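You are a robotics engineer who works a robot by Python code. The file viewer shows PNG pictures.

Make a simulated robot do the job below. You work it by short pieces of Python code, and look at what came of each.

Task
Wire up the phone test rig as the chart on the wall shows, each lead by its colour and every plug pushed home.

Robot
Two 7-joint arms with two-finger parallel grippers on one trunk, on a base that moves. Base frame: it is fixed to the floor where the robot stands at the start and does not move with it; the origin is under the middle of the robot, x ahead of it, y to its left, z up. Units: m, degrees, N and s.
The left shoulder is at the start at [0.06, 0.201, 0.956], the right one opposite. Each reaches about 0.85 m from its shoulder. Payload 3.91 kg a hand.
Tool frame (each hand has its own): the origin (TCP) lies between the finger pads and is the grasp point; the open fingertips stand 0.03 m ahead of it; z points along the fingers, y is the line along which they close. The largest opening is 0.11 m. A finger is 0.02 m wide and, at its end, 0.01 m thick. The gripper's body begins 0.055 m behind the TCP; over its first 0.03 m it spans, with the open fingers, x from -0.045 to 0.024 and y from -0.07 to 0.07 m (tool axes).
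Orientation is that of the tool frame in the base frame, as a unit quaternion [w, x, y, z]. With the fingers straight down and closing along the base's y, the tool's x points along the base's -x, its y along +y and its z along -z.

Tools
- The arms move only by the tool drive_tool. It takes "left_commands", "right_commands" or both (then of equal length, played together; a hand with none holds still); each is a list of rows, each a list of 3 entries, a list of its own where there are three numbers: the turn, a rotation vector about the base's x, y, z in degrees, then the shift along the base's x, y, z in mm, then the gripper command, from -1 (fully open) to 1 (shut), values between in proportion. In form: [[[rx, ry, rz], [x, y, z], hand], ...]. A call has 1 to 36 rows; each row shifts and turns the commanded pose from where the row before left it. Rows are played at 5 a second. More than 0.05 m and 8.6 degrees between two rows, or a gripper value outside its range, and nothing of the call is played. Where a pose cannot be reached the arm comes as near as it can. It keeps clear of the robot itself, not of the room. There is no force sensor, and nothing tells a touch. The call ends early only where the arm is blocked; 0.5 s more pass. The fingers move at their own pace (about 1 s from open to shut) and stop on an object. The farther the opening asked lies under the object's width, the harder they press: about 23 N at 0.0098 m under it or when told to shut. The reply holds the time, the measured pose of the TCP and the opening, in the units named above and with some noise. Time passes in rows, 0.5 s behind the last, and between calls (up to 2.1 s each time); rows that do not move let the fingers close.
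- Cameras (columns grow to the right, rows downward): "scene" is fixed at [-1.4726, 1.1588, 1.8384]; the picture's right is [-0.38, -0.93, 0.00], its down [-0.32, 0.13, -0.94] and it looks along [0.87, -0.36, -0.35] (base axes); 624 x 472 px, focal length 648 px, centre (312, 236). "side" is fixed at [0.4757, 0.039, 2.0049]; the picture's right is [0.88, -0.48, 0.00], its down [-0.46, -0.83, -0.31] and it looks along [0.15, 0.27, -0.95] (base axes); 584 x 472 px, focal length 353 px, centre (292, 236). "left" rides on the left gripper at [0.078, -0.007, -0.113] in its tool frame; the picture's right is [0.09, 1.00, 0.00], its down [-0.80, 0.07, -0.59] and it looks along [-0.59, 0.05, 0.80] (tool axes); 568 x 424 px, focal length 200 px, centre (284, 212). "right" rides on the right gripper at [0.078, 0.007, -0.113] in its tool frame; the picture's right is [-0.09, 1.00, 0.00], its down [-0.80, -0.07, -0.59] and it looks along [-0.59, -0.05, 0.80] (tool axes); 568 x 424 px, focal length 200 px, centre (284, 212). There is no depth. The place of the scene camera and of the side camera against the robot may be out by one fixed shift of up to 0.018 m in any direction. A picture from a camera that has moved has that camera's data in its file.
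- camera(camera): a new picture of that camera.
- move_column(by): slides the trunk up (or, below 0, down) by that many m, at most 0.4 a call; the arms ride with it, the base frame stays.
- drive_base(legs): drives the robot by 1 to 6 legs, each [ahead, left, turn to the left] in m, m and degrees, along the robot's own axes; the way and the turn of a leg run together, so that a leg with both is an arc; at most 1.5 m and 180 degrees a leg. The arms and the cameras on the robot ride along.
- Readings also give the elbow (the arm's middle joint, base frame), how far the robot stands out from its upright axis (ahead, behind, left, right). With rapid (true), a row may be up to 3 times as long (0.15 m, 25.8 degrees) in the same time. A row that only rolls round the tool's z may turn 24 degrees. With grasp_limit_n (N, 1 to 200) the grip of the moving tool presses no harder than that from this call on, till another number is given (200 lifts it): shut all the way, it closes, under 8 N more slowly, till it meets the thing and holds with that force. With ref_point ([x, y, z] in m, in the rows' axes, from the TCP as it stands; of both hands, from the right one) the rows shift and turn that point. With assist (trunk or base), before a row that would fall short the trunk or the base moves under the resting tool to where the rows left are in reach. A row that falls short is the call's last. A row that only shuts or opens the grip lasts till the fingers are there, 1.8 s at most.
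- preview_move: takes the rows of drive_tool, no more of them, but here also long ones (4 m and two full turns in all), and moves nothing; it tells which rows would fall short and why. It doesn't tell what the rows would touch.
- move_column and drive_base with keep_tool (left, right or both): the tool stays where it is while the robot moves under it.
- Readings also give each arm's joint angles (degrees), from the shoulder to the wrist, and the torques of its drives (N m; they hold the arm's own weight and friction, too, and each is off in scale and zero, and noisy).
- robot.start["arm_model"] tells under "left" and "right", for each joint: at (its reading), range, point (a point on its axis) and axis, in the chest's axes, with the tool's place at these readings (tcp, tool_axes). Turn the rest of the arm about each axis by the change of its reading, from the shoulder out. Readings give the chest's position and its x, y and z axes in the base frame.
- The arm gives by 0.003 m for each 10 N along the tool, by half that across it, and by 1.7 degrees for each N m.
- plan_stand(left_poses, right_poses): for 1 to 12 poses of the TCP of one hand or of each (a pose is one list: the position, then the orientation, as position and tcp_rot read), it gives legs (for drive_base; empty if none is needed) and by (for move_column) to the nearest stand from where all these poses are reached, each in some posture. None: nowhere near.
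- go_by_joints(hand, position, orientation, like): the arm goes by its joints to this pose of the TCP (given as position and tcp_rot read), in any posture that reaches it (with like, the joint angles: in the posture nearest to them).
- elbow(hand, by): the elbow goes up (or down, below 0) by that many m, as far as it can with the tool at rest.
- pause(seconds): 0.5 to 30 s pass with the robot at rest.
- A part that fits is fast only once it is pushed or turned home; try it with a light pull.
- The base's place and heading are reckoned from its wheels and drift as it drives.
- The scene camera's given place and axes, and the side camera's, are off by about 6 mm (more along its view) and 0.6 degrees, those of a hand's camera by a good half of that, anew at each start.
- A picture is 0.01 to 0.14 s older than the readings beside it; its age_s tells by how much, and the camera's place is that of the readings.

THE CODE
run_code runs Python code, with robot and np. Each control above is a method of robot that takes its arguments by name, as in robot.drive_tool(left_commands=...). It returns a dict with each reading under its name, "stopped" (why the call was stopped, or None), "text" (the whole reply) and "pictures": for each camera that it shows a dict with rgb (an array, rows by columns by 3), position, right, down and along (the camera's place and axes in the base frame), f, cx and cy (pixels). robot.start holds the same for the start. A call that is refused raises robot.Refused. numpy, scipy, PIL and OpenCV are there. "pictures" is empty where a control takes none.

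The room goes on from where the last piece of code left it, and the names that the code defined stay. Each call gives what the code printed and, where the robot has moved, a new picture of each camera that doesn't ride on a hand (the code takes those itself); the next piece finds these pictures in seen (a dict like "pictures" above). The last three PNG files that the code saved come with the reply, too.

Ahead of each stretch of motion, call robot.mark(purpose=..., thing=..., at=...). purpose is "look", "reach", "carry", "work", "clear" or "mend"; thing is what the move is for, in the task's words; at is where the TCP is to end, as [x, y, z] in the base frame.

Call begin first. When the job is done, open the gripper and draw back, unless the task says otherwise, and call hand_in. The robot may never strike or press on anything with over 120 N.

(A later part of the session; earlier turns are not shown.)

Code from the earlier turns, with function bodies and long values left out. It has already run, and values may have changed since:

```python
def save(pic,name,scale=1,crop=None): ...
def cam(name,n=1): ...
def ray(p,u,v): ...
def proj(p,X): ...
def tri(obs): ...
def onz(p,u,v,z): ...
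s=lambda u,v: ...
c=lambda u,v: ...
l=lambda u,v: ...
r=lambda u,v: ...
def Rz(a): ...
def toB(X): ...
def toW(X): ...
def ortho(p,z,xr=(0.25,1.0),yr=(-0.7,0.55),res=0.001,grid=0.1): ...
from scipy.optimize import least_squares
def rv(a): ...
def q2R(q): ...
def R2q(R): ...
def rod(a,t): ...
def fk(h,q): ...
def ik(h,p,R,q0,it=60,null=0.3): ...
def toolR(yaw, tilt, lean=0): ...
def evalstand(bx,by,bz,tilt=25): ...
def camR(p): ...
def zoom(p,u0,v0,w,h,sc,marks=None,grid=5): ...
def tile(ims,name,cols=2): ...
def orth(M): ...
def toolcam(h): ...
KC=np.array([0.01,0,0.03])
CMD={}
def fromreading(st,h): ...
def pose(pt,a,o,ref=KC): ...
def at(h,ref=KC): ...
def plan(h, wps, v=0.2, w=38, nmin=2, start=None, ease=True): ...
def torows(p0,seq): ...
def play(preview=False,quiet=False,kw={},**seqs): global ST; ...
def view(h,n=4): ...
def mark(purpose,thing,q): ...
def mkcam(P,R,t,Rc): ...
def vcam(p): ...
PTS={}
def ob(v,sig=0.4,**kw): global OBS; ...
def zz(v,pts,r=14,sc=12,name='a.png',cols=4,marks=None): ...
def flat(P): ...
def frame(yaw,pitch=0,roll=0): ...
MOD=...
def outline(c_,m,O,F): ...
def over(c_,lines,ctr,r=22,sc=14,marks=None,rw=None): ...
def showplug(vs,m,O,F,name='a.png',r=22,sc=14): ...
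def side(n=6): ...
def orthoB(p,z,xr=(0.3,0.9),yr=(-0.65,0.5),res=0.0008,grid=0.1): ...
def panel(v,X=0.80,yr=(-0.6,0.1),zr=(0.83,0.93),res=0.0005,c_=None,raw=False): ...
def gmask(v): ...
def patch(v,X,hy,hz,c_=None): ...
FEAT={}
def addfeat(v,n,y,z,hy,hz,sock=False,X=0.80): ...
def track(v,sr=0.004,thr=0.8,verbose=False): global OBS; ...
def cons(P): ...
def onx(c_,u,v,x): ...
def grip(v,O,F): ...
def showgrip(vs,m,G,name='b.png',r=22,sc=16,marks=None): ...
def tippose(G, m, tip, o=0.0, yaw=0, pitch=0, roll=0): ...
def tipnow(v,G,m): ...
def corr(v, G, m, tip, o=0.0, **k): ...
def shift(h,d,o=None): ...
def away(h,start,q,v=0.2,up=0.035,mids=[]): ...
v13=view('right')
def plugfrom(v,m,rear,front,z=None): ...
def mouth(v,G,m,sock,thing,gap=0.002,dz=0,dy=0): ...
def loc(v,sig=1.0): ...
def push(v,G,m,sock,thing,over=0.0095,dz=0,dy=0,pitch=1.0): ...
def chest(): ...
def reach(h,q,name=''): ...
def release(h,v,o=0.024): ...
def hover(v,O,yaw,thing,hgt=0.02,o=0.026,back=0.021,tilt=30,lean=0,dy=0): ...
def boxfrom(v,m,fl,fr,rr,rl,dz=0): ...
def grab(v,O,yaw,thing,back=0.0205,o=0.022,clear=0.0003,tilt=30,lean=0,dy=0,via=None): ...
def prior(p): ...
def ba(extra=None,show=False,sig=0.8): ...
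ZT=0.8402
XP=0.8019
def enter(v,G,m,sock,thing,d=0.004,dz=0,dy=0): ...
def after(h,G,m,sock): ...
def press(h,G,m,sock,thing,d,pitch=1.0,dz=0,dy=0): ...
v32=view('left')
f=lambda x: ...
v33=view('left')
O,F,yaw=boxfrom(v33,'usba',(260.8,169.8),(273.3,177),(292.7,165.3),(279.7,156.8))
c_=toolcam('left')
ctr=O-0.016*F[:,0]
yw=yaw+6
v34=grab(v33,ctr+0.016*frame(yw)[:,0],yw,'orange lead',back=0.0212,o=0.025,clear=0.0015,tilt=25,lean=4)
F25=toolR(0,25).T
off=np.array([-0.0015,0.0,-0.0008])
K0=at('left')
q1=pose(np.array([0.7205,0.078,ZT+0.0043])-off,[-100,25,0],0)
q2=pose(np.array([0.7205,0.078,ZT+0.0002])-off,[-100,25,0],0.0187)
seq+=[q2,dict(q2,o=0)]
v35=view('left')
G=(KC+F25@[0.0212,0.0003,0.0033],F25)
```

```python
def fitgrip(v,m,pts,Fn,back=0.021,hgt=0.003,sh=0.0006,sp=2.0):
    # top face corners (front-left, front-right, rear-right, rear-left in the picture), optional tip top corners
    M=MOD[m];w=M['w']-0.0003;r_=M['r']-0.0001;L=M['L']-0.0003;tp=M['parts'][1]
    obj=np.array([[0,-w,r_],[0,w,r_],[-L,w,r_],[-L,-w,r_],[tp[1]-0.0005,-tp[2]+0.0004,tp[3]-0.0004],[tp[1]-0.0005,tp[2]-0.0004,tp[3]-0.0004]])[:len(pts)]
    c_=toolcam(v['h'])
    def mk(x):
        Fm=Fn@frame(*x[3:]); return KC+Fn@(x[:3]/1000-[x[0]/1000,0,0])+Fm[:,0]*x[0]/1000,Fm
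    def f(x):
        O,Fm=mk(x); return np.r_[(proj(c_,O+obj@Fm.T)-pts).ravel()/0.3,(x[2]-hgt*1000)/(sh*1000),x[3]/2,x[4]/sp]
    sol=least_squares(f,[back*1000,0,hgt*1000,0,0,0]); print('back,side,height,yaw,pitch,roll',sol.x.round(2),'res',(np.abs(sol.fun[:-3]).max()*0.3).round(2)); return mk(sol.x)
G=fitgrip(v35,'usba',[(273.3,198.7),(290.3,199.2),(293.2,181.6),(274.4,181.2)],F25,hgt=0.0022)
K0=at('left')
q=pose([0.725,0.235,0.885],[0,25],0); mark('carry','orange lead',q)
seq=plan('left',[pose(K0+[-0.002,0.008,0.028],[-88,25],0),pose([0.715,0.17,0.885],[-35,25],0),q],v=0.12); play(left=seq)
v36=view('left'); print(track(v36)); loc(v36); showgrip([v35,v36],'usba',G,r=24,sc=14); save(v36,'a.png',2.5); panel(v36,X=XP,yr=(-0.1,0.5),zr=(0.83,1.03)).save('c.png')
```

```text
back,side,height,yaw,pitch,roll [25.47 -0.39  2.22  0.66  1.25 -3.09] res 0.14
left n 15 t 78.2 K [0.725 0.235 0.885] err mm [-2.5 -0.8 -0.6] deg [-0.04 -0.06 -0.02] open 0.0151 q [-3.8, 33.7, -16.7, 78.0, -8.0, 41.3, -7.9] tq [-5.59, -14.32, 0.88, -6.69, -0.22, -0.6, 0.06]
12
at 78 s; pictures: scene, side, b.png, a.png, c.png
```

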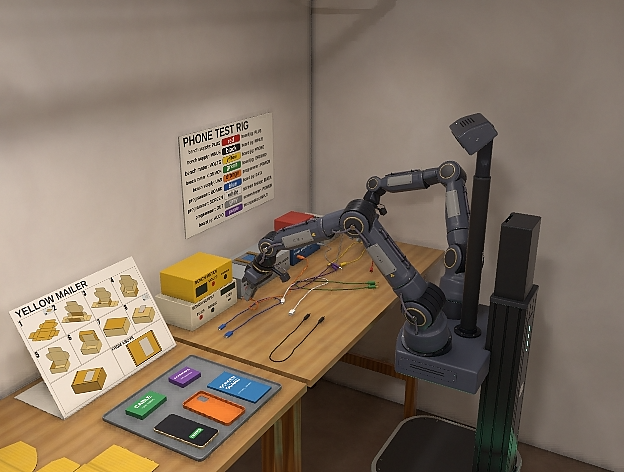

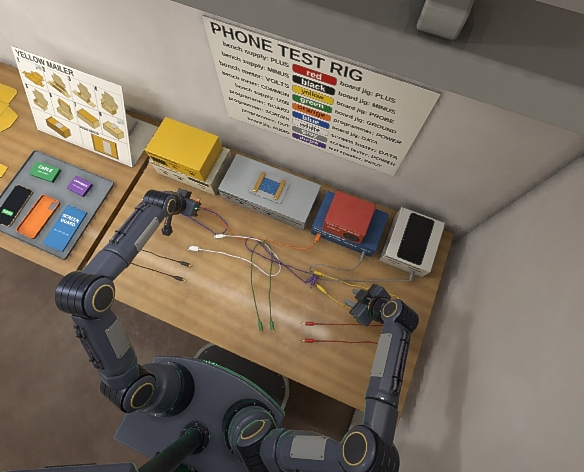

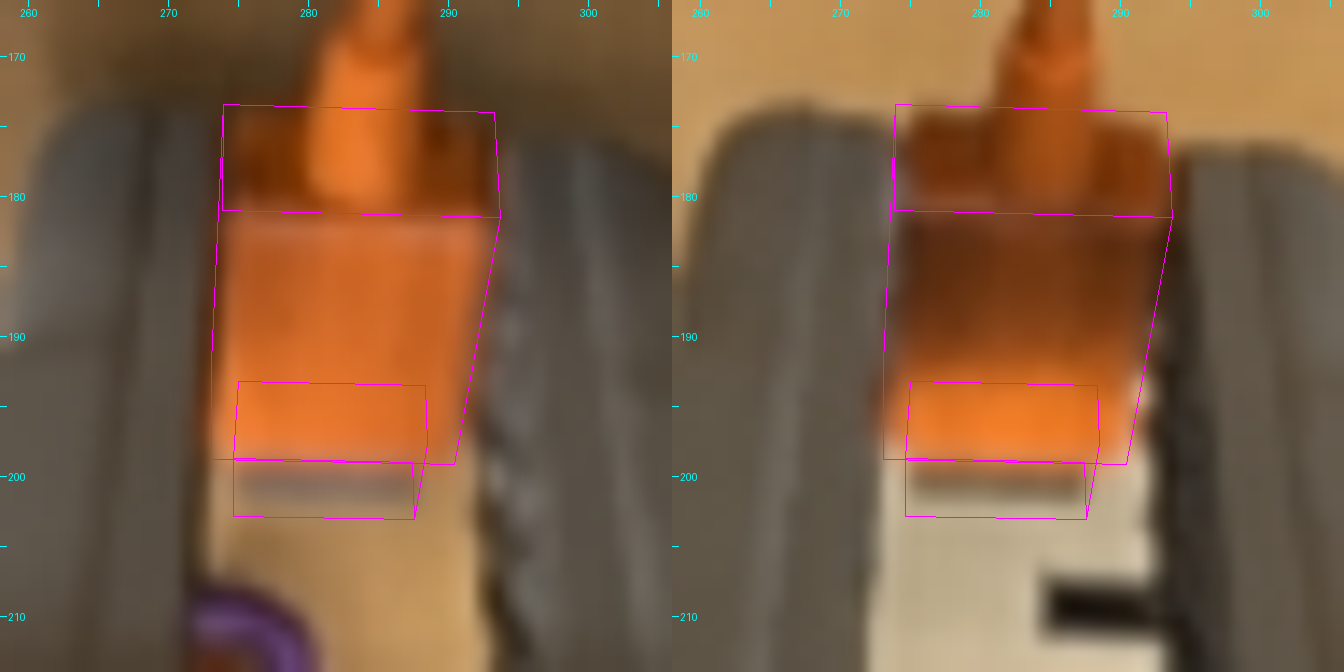

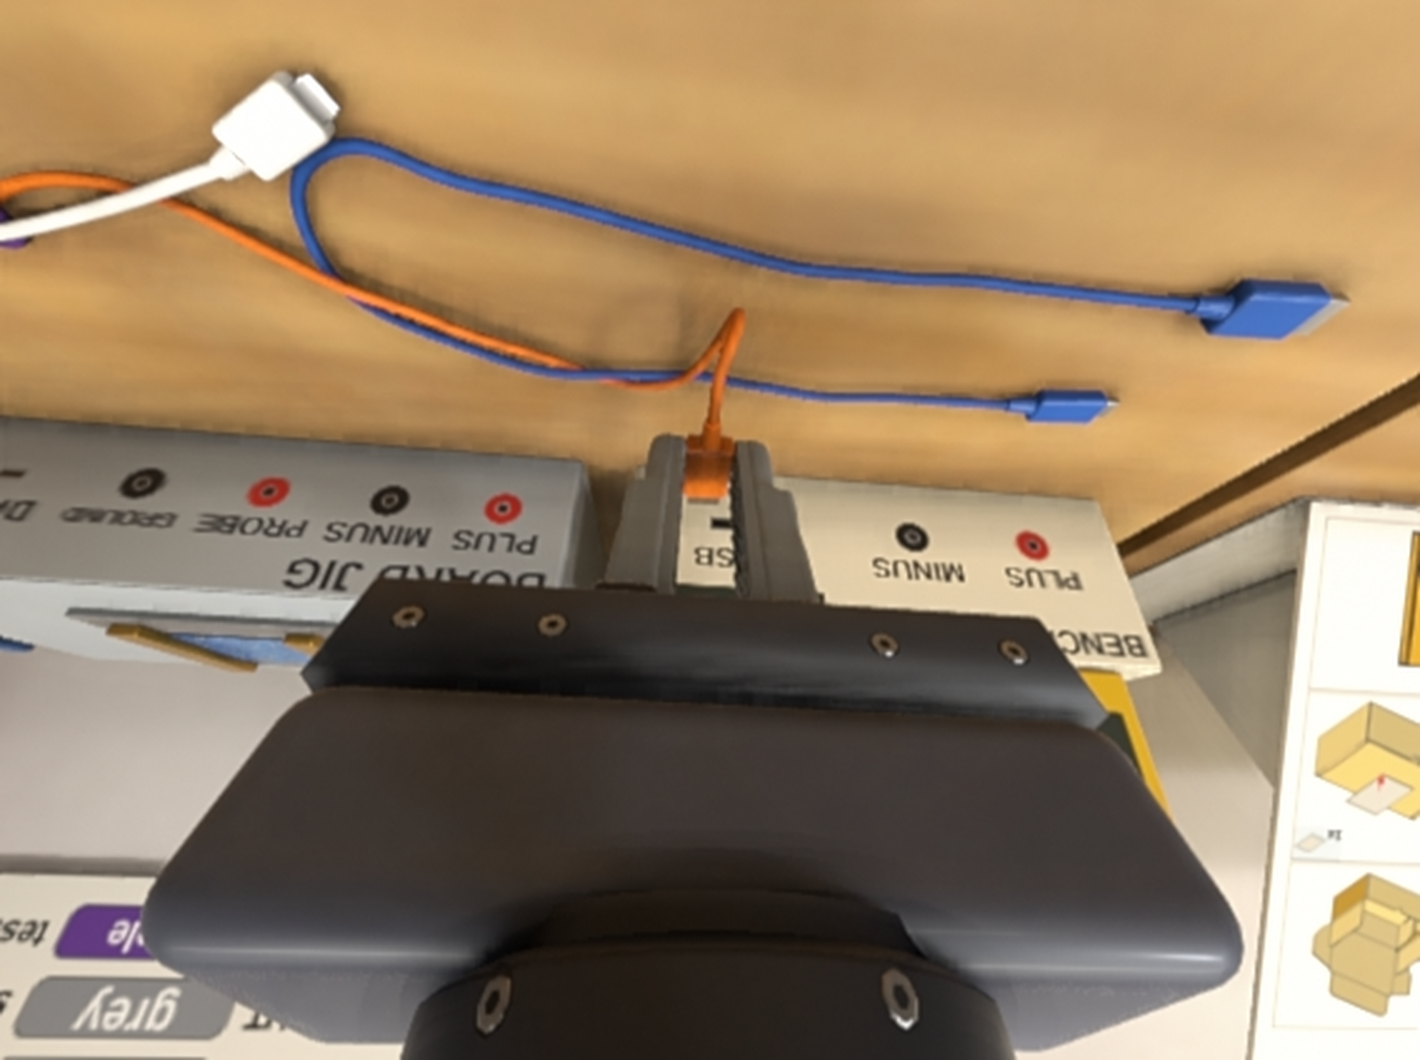

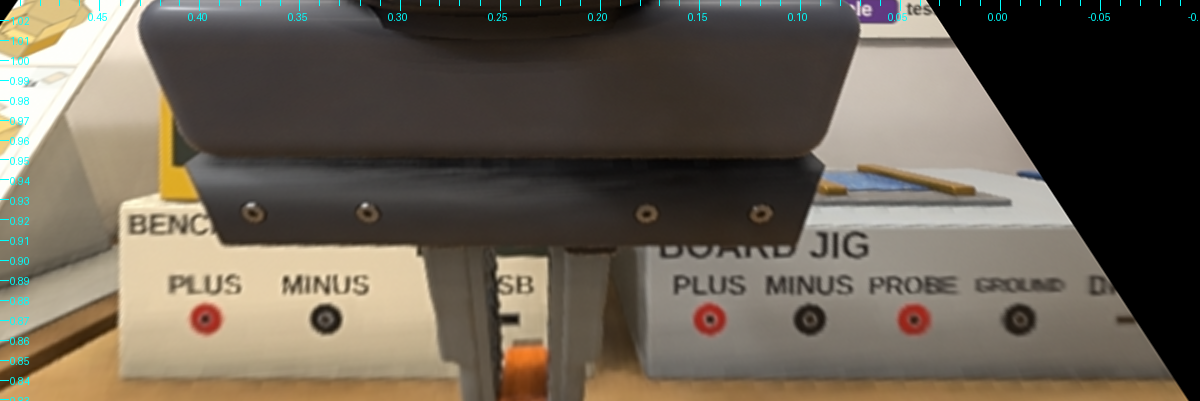

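```python
addfeat(v36,'s_PLUS',0.397,0.870,0.0105,0.0105,True,XP);addfeat(v36,'s_MINUS',0.337,0.870,0.0105,0.0105,True,XP)
for n,y,z in [('s_pl',0.406,0.887),('s_us',0.388,0.887),('s_mi',0.349,0.887),('s_nus',0.326,0.887),('s_ben',0.423,0.918)]: addfeat(v36,n,y,z,0.011,0.0075,X=XP)
addfeat(v36,'j_pl',0.155,0.887,0.010,0.007,X=XP)
print(track(v13,verbose=True,thr=0.7)); ba(cons); print({n:PTS[n] for n in PTS if n[2:].isupper()})
G=fitgrip(v36,'usba',[(273.2,198.6),(290.4,199.3),(293.3,181.6),(274.6,180.9)],F25,hgt=0.0022)
PTS['s_USB']=np.array([PTS['s_MINUS'][0],0.247,PTS['s_MINUS'][2]])
q=corr(v36,G,'usba',PTS['s_USB']+[-0.017,0,0.0005]); print(q); mark('carry','orange lead',q); play(left=plan('left',[q],v=0.08))
v37=view('left'); print(track(v37)); loc(v37); print(tipnow(v37,G,'usba')); showgrip([v37],'usba',G,marks=[PTS['s_USB']],r=30,sc=14)
```

```text
15 [('t_po', 0.88, [0.1, 0.1]), ('t_er', 0.89, [-0.2, -0.0]), ('j_pl', 0.86, [0.0, 0.2])]
3
px rms 0.087 finger 0.56 view rms [0.41 0.68 0.43 0.03 0.01 0.03] hand-eye [ 2.08 -0.54 -0.65 -0.35 -0.05 -0.17 -1.27 -0.34  0.63  0.27  0.34  0.01]
{'j_AUDIO': array([ 0.8016, -0.1101,  0.8704]), 'j_DATA': array([ 0.8015, -0.0622,  0.8705]), 'j_GROUND': array([ 0.8016, -0.0091,  0.8705]), 'p_POWER': array([ 0.8019, -0.1971,  0.8704]), 'p_BOARD': array([ 0.802 , -0.2501,  0.8704]), 't_DATA': array([ 0.8021, -0.4573,  0.8704]), 't_POWER': array([ 0.8022, -0.5274,  0.8704]), 'p_OUT': array([ 0.8024, -0.3573,  0.8703]), 'p_SCREEN': array([ 0.8021, -0.3043,  0.8704]), 'j_PROBE': array([0.8014, 0.0439, 0.8702]), 'j_MINUS': array([0.8015, 0.0958, 0.8707]), 'j_PLUS': array([0.8013, 0.1456, 0.8701]), 's_PLUS': array([0.8015, 0.3974, 0.8708]), 's_MINUS': array([0.8015, 0.3375, 0.8708])}
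back,side,height,yaw,pitch,roll [25.25 -0.28  2.25  0.42  1.56 -2.28] res 0.23
{'p': array([0.7499, 0.2466, 0.9014]), 'a': array([-0.42  , 23.4207,  2.2637]), 'o': 0.0}
left n 4 t 79.4 K [0.7527 0.2479 0.87  ] err mm [ 0.5 -0.9  0.5] deg [-0.02  0.07  0.02] open 0.0151 q [-2.0, 40.3, -16.6, 68.5, -8.2, 45.5, -9.1] tq [-5.74, -15.41, 0.93, -6.58, -0.06, -0.56, 0.05]
15
(array([0.7861, 0.2468, 0.8729]), array([-0.084 , -0.1163,  0.0006]))
at 79 s; pictures: scene, side, b.png
```

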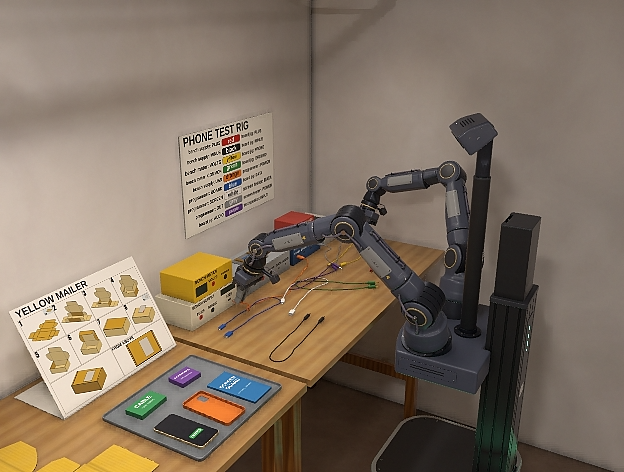

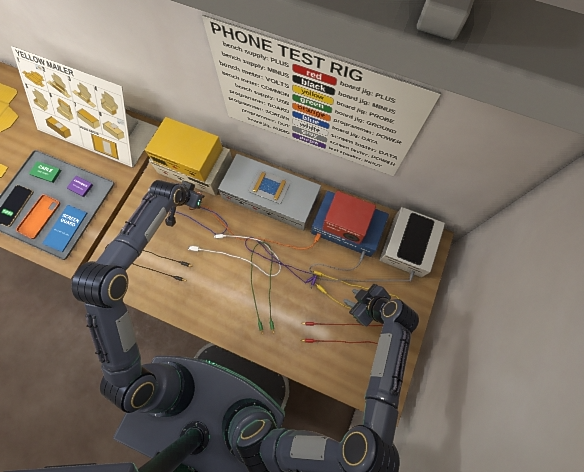

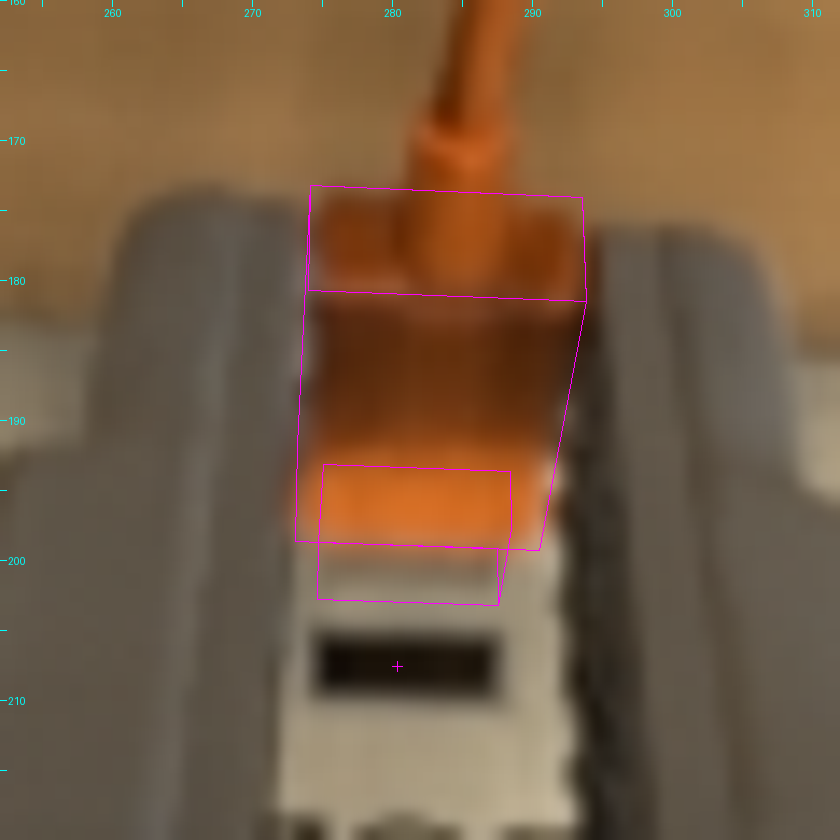

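```python
addfeat(v37,'s_USB',0.2477,0.8707,0.0072,0.0045,True,PTS['s_MINUS'][0]); FEAT['s_USB']['on']=False; ba(cons); print(PTS['s_USB'],proj(vcam(v37),PTS['s_USB']))
v38=mouth(v37,G,'usba','s_USB','orange lead',dz=0.0); showgrip([v37,v38],'usba',G,marks=[PTS['s_USB']],r=24,sc=14)
```

```text
masked template s_USB
px rms 0.085 finger 0.58 view rms [0.42 0.69 0.44 0.03 0.01 0.03] hand-eye [ 2.26 -0.46 -0.82 -0.33 -0.08 -0.15 -1.21 -0.33  0.53  0.27  0.34  0.01]
[0.8015 0.2477 0.8708] [280.8467 207.541 ]
left n 3 t 80.3 K [0.7658 0.2485 0.868 ] err mm [-0.3  0.3  0.3] deg [-0.02  0.07  0.02] open 0.0151 q [-1.3, 42.7, -16.2, 64.9, -7.8, 46.6, -9.4] tq [-6.08, -16.11, 0.66, -6.66, -0.15, -0.57, 0.06]
feats 16 tip-socket mm [-2.63  0.05 -1.47] ang [-0.04 -0.13 -0.02]
at 80 s; pictures: scene, side, b.png
```

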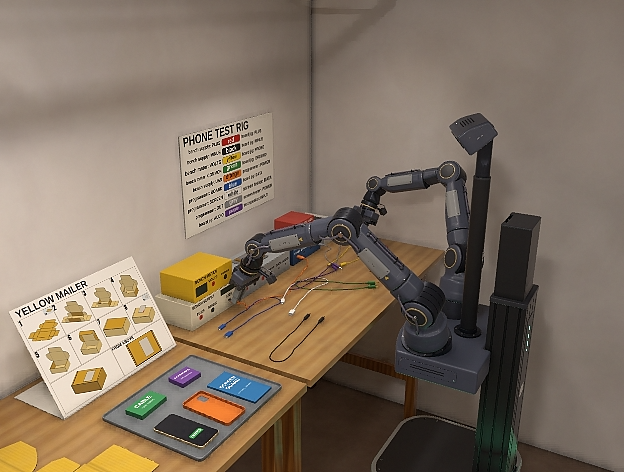

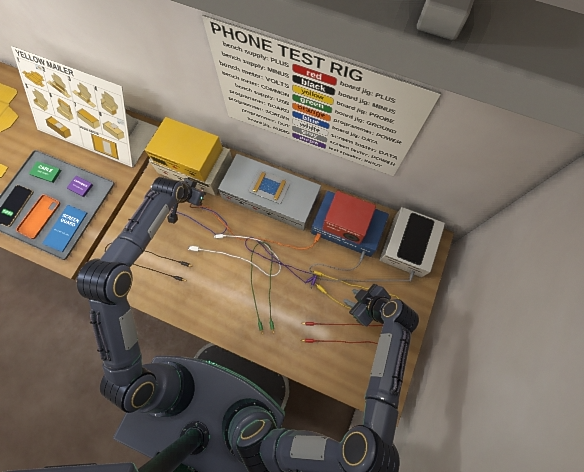

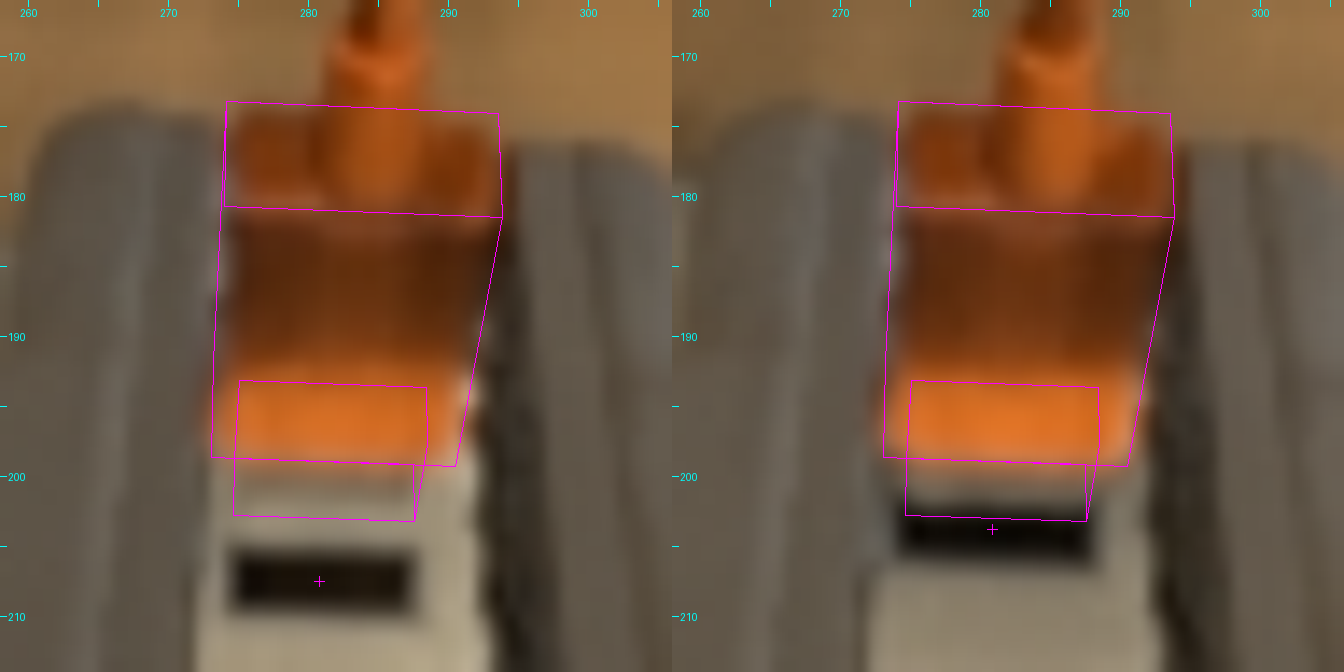

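```python
def nudge(v,G,m,sock,thing,gap=0.001,dz=0,dy=0):
    h=v['h'];q=corr(v,G,m,PTS[sock]+[-gap,dy,dz]); mark('work',thing,q); play(**{h:[q]}); w=after(h,G,m,sock); return w
v39=nudge(v38,G,'usba','s_USB','orange lead',dz=0.0002); showgrip([v38,v39],'usba',G,marks=[PTS['s_USB']],r=24,sc=14)
```

```text
left n 1 t 80.9 K [0.7674 0.2485 0.8696] err mm [-0.8  0.2 -1.3] deg [ 0.15  0.16 -0.09] open 0.0152 q [-1.4, 42.7, -16.2, 64.4, -7.8, 47.2, -9.4] tq [-6.39, -15.56, 0.93, -7.18, -0.06, -0.68, 0.06]
feats 16 rms 0.05 tip-socket mm [-1.94  0.02  0.56] ang [-0.04 -0.24 -0.01] give mm [-2.1 -0.3 -0.4]
at 81 s; pictures: scene, side, b.png
```

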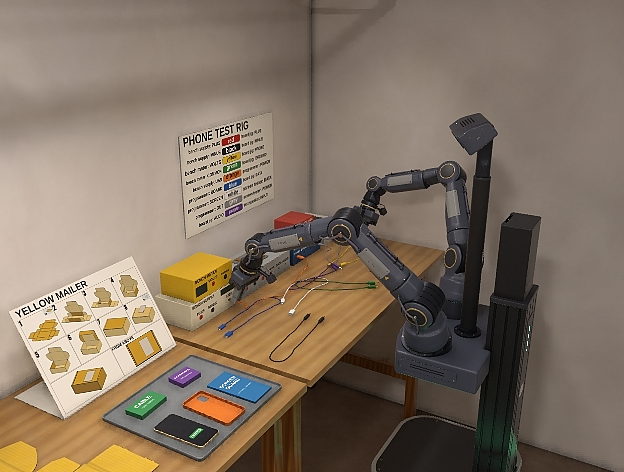

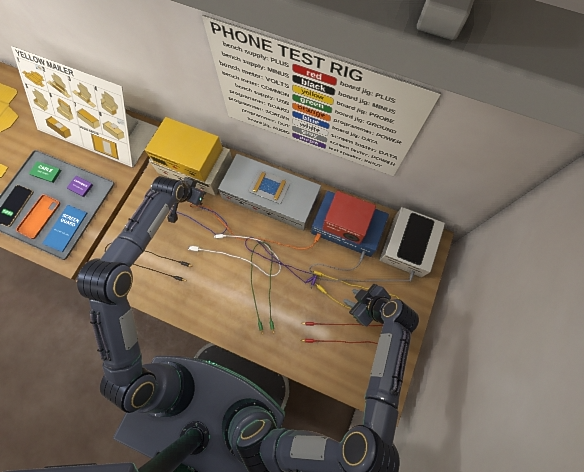

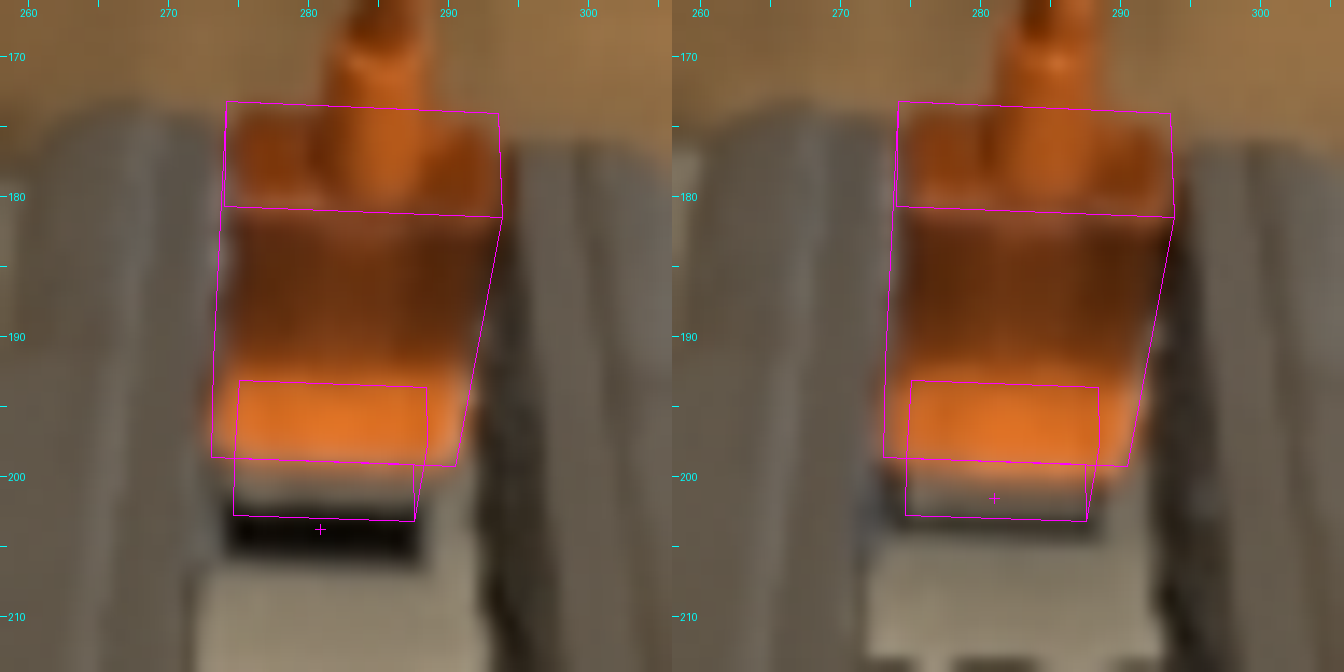

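```python
v40=press('left',G,'usba','s_USB','orange lead',0.008,pitch=0.4,dz=-0.0005); showgrip([v39,v40],'usba',G,marks=[PTS['s_USB']],r=24,sc=14)
```

```text
left n 2 t 81.5 K [0.7754 0.2485 0.8691] err mm [-5.5  0.  -0.1] deg [-0.19  0.66  0.01] open 0.0151 q [-1.0, 43.6, -15.9, 62.9, -7.5, 47.9, -9.6] tq [-6.21, -15.82, 1.34, -8.38, 0.1, -2.19, 0.04]
feats 17 rms 0.04 tip-socket mm [1.86 0.15 0.51] ang [-0.06 -0.27 -0.2 ] give mm [-6.1 -0.   0.1]
at 82 s; pictures: scene, side, b.png
```

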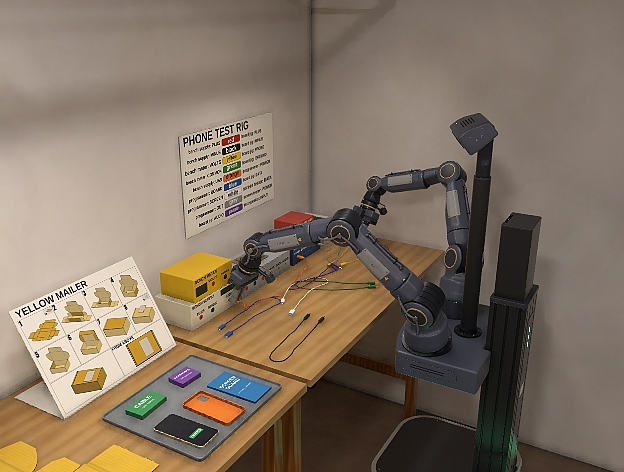

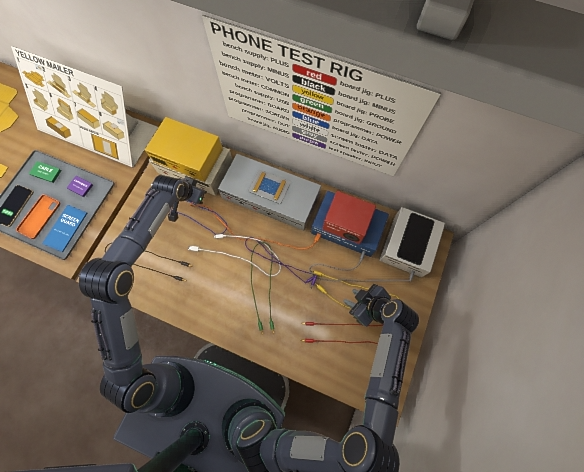

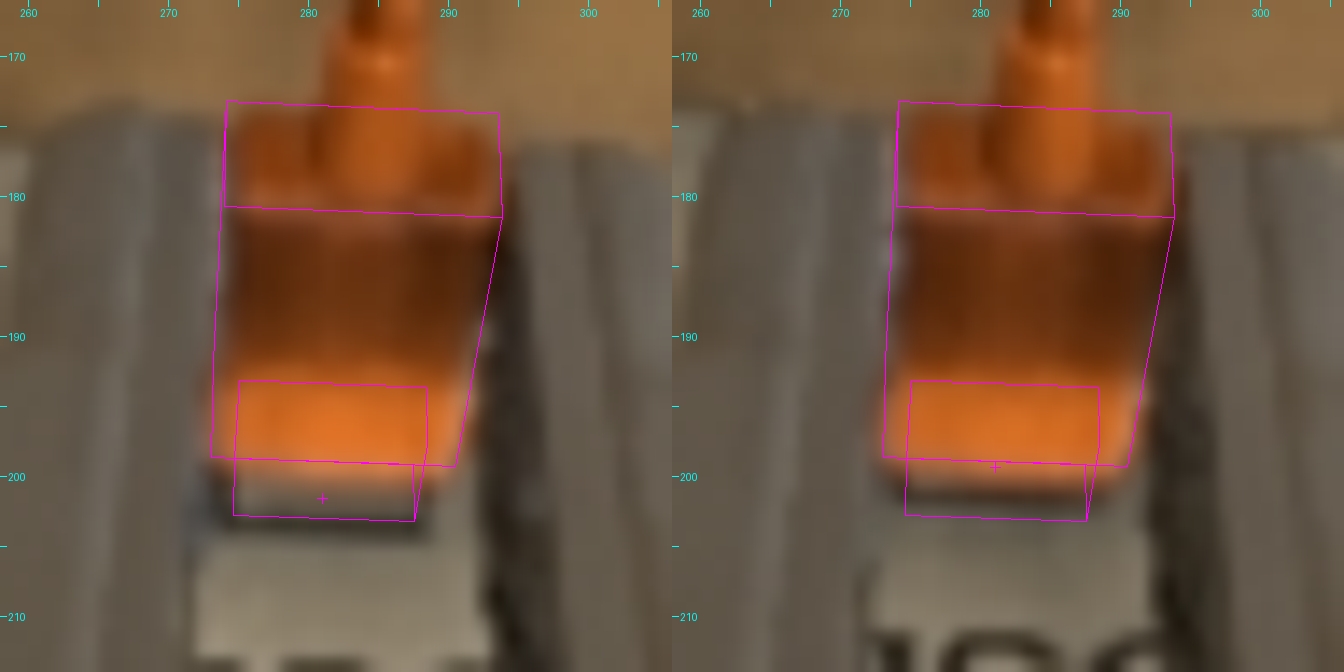

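```python
v41=press('left',G,'usba','s_USB','orange lead',0.012,pitch=0.7,dz=-0.0003); showgrip([v40,v41],'usba',G,marks=[PTS['s_USB']],r=24,sc=14)
S=side(); orthoB(S,0.845,xr=(0.4,0.82),yr=(-0.35,0.48),res=0.0006,grid=0.05).save('c.png')
```

```text
left n 3 t 82.5 K [0.7874 0.2485 0.8688] err mm [-11.4  -0.2   0.9] deg [-0.22  2.25 -0.04] open 0.0151 q [-0.7, 45.3, -15.8, 59.5, -7.3, 50.6, -9.6] tq [-8.19, -15.32, 2.69, -13.28, 0.29, -5.77, 0.02]
feats 17 rms 0.04 tip-socket mm [6.66 0.33 0.59] ang [ 0.02 -1.2  -0.21] give mm [-12.4   0.1   1.1]
at 82 s; pictures: scene, side, b.png, c.png
```

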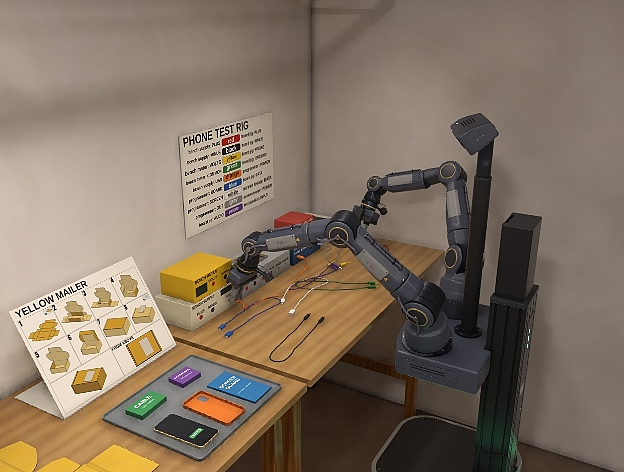

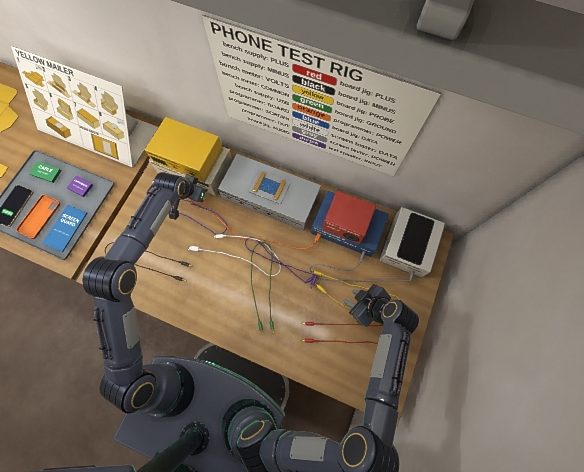

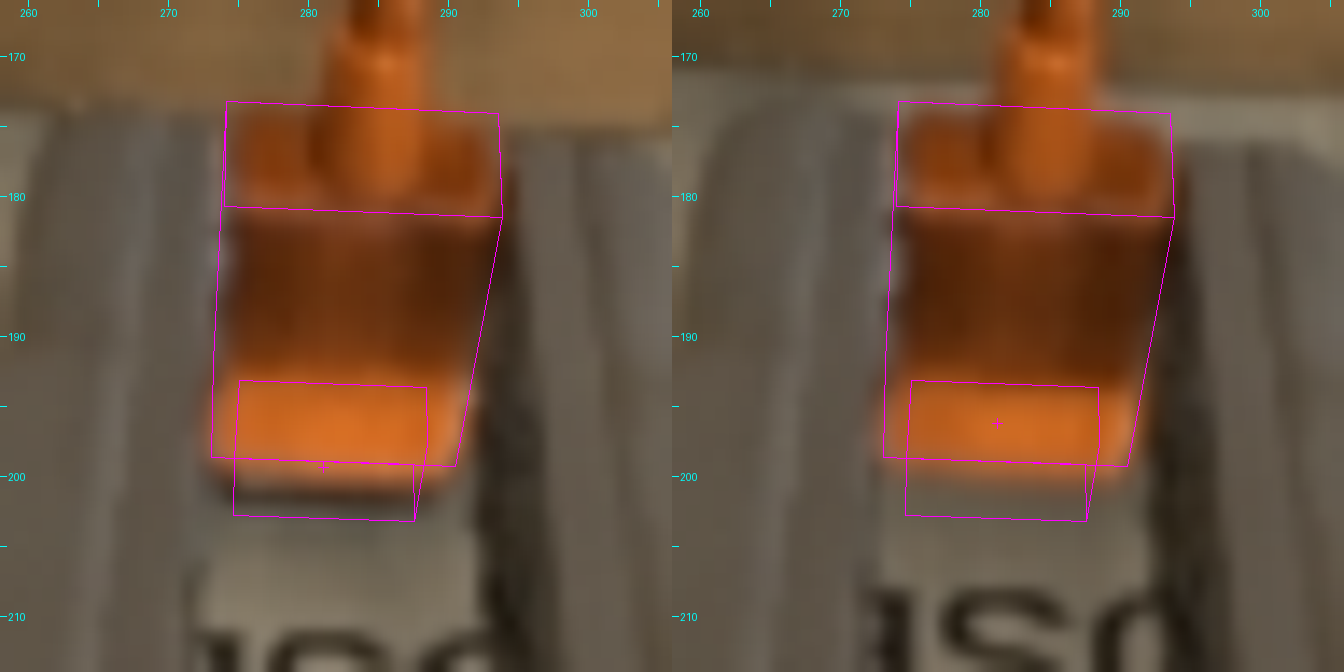

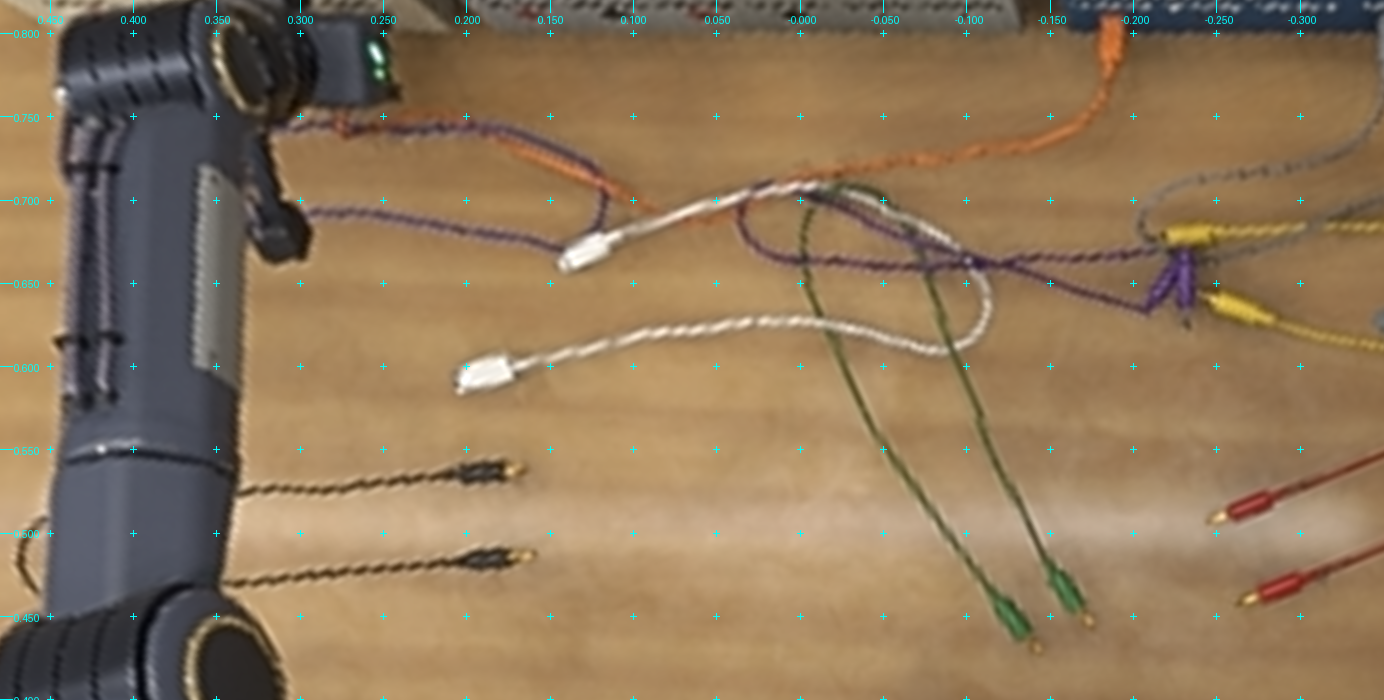

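```python
orthoB(vcam(v36),ZT+0.0068,xr=(0.66,0.79),yr=(0.30,0.47),res=0.00015,grid=0.01).save('a.png')
save(v41,'b.png',2.5)
for n,p_,a_ in [('blueC',[0.726,0.37,0.841],[90,30]),('blueA',[0.69,0.405,0.841],[90,30])]: reach('left',pose(p_,a_,0),n)
```

```text
blueC left err 0.000 margin 47 [ -9.  61. -52.  49.  -4.  65.  75.] elbow [0.45 0.13 1.13]
   blueA left err 0.000 margin 56 [ -9.  56. -54.  59.  -5.  59.  72.] elbow [0.44 0.14 1.15]
at 82 s; pictures: a.png, b.png
```

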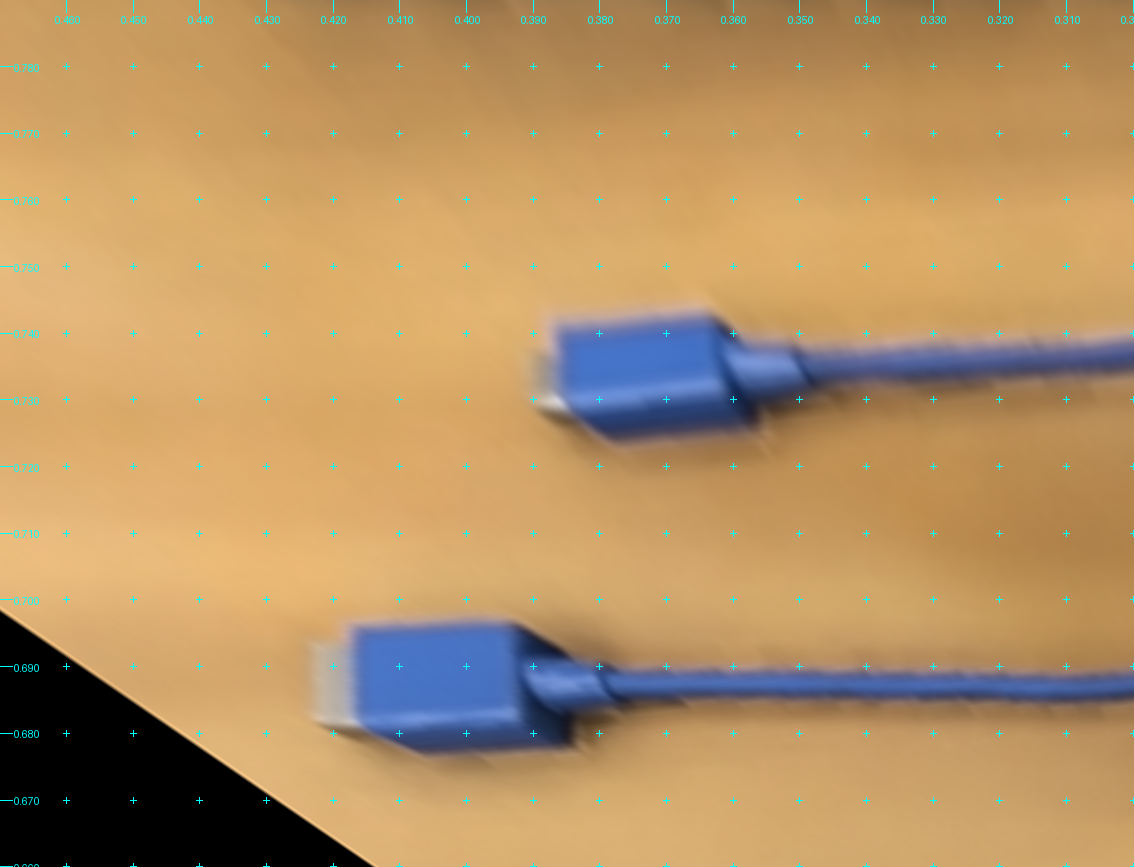

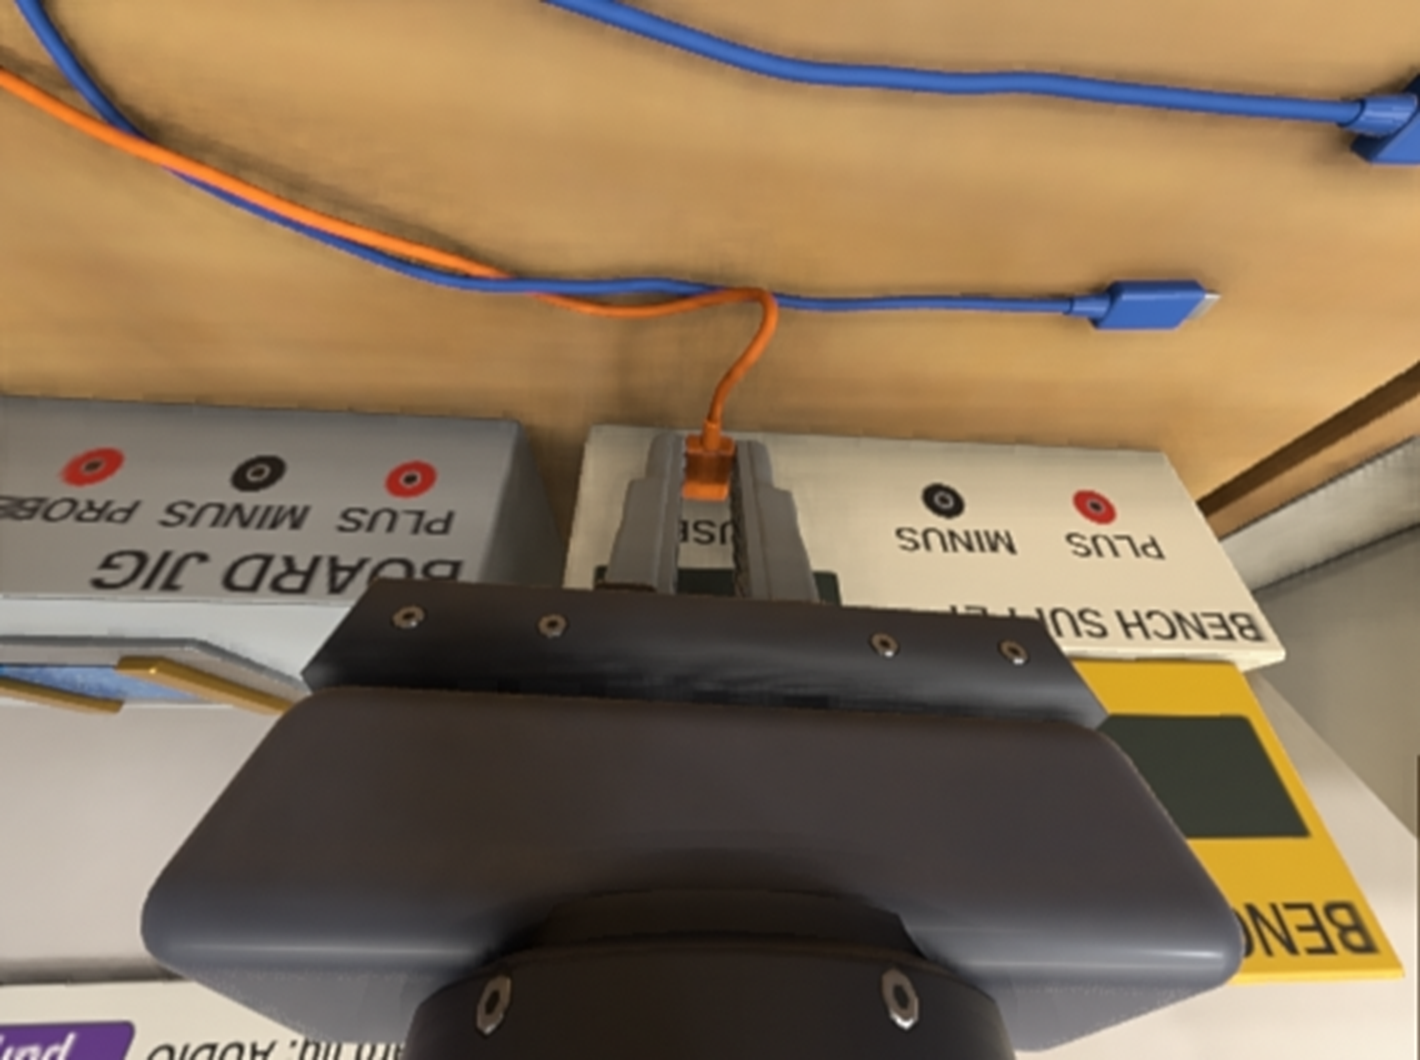

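```python
def release(h,v,o=0.024,dp=1.0):
    P,R=v['pose']; Kv=P+R@KC; give=(Kv-at(h))[0]
    a=CMD[h]['a'].copy(); a[1]-=dp
    K=at(h)+[give+0.002,0,0.0005]; q=pose(K,a,0.0); return [q,dict(q,o=o)]
def letgo(h,v,thing,o=0.024):
    rel=release(h,v,o); mark('clear',thing,rel[-1]); play(**{h:rel},quiet=True); w=view(h); w['touch']=True; track(w); loc(w); return w
v42=letgo('left',v41,'orange lead',0.027)
showplug([v42],'usba',PTS['s_USB'],frame(0),'b.png',r=24)
q=pose([0.727,0.365,ZT+0.028],[89,30],0.037); mark('reach','blue lead',q)
seq=away('left',CMD['left'],q,up=0.04,mids=[pose([0.715,0.32,0.905],[45,28],0.033)]); play(preview=True,left=seq); play(left=seq)
v43=view('left'); print(track(v43)); loc(v43); save(v43,'a.png',2.5)
showplug([v43],'usbc',np.array([0.7352,0.386,ZT+0.00325]),frame(93),'c.png',r=30)
```

```text
18 every row is in reach
left n 18 t 88.3 K [0.727  0.365  0.8682] err mm [ 0.7 -0.5 -0.1] deg [-0.03  0.31  0.08] open 0.0368 q [-10.0, 58.2, -50.0, 49.0, -7.3, 67.9, 74.8] tq [-6.87, -16.86, -2.6, -6.48, -0.68, -0.18, 0.06]
4
at 88 s; pictures: scene, side, b.png, a.png, c.png
```

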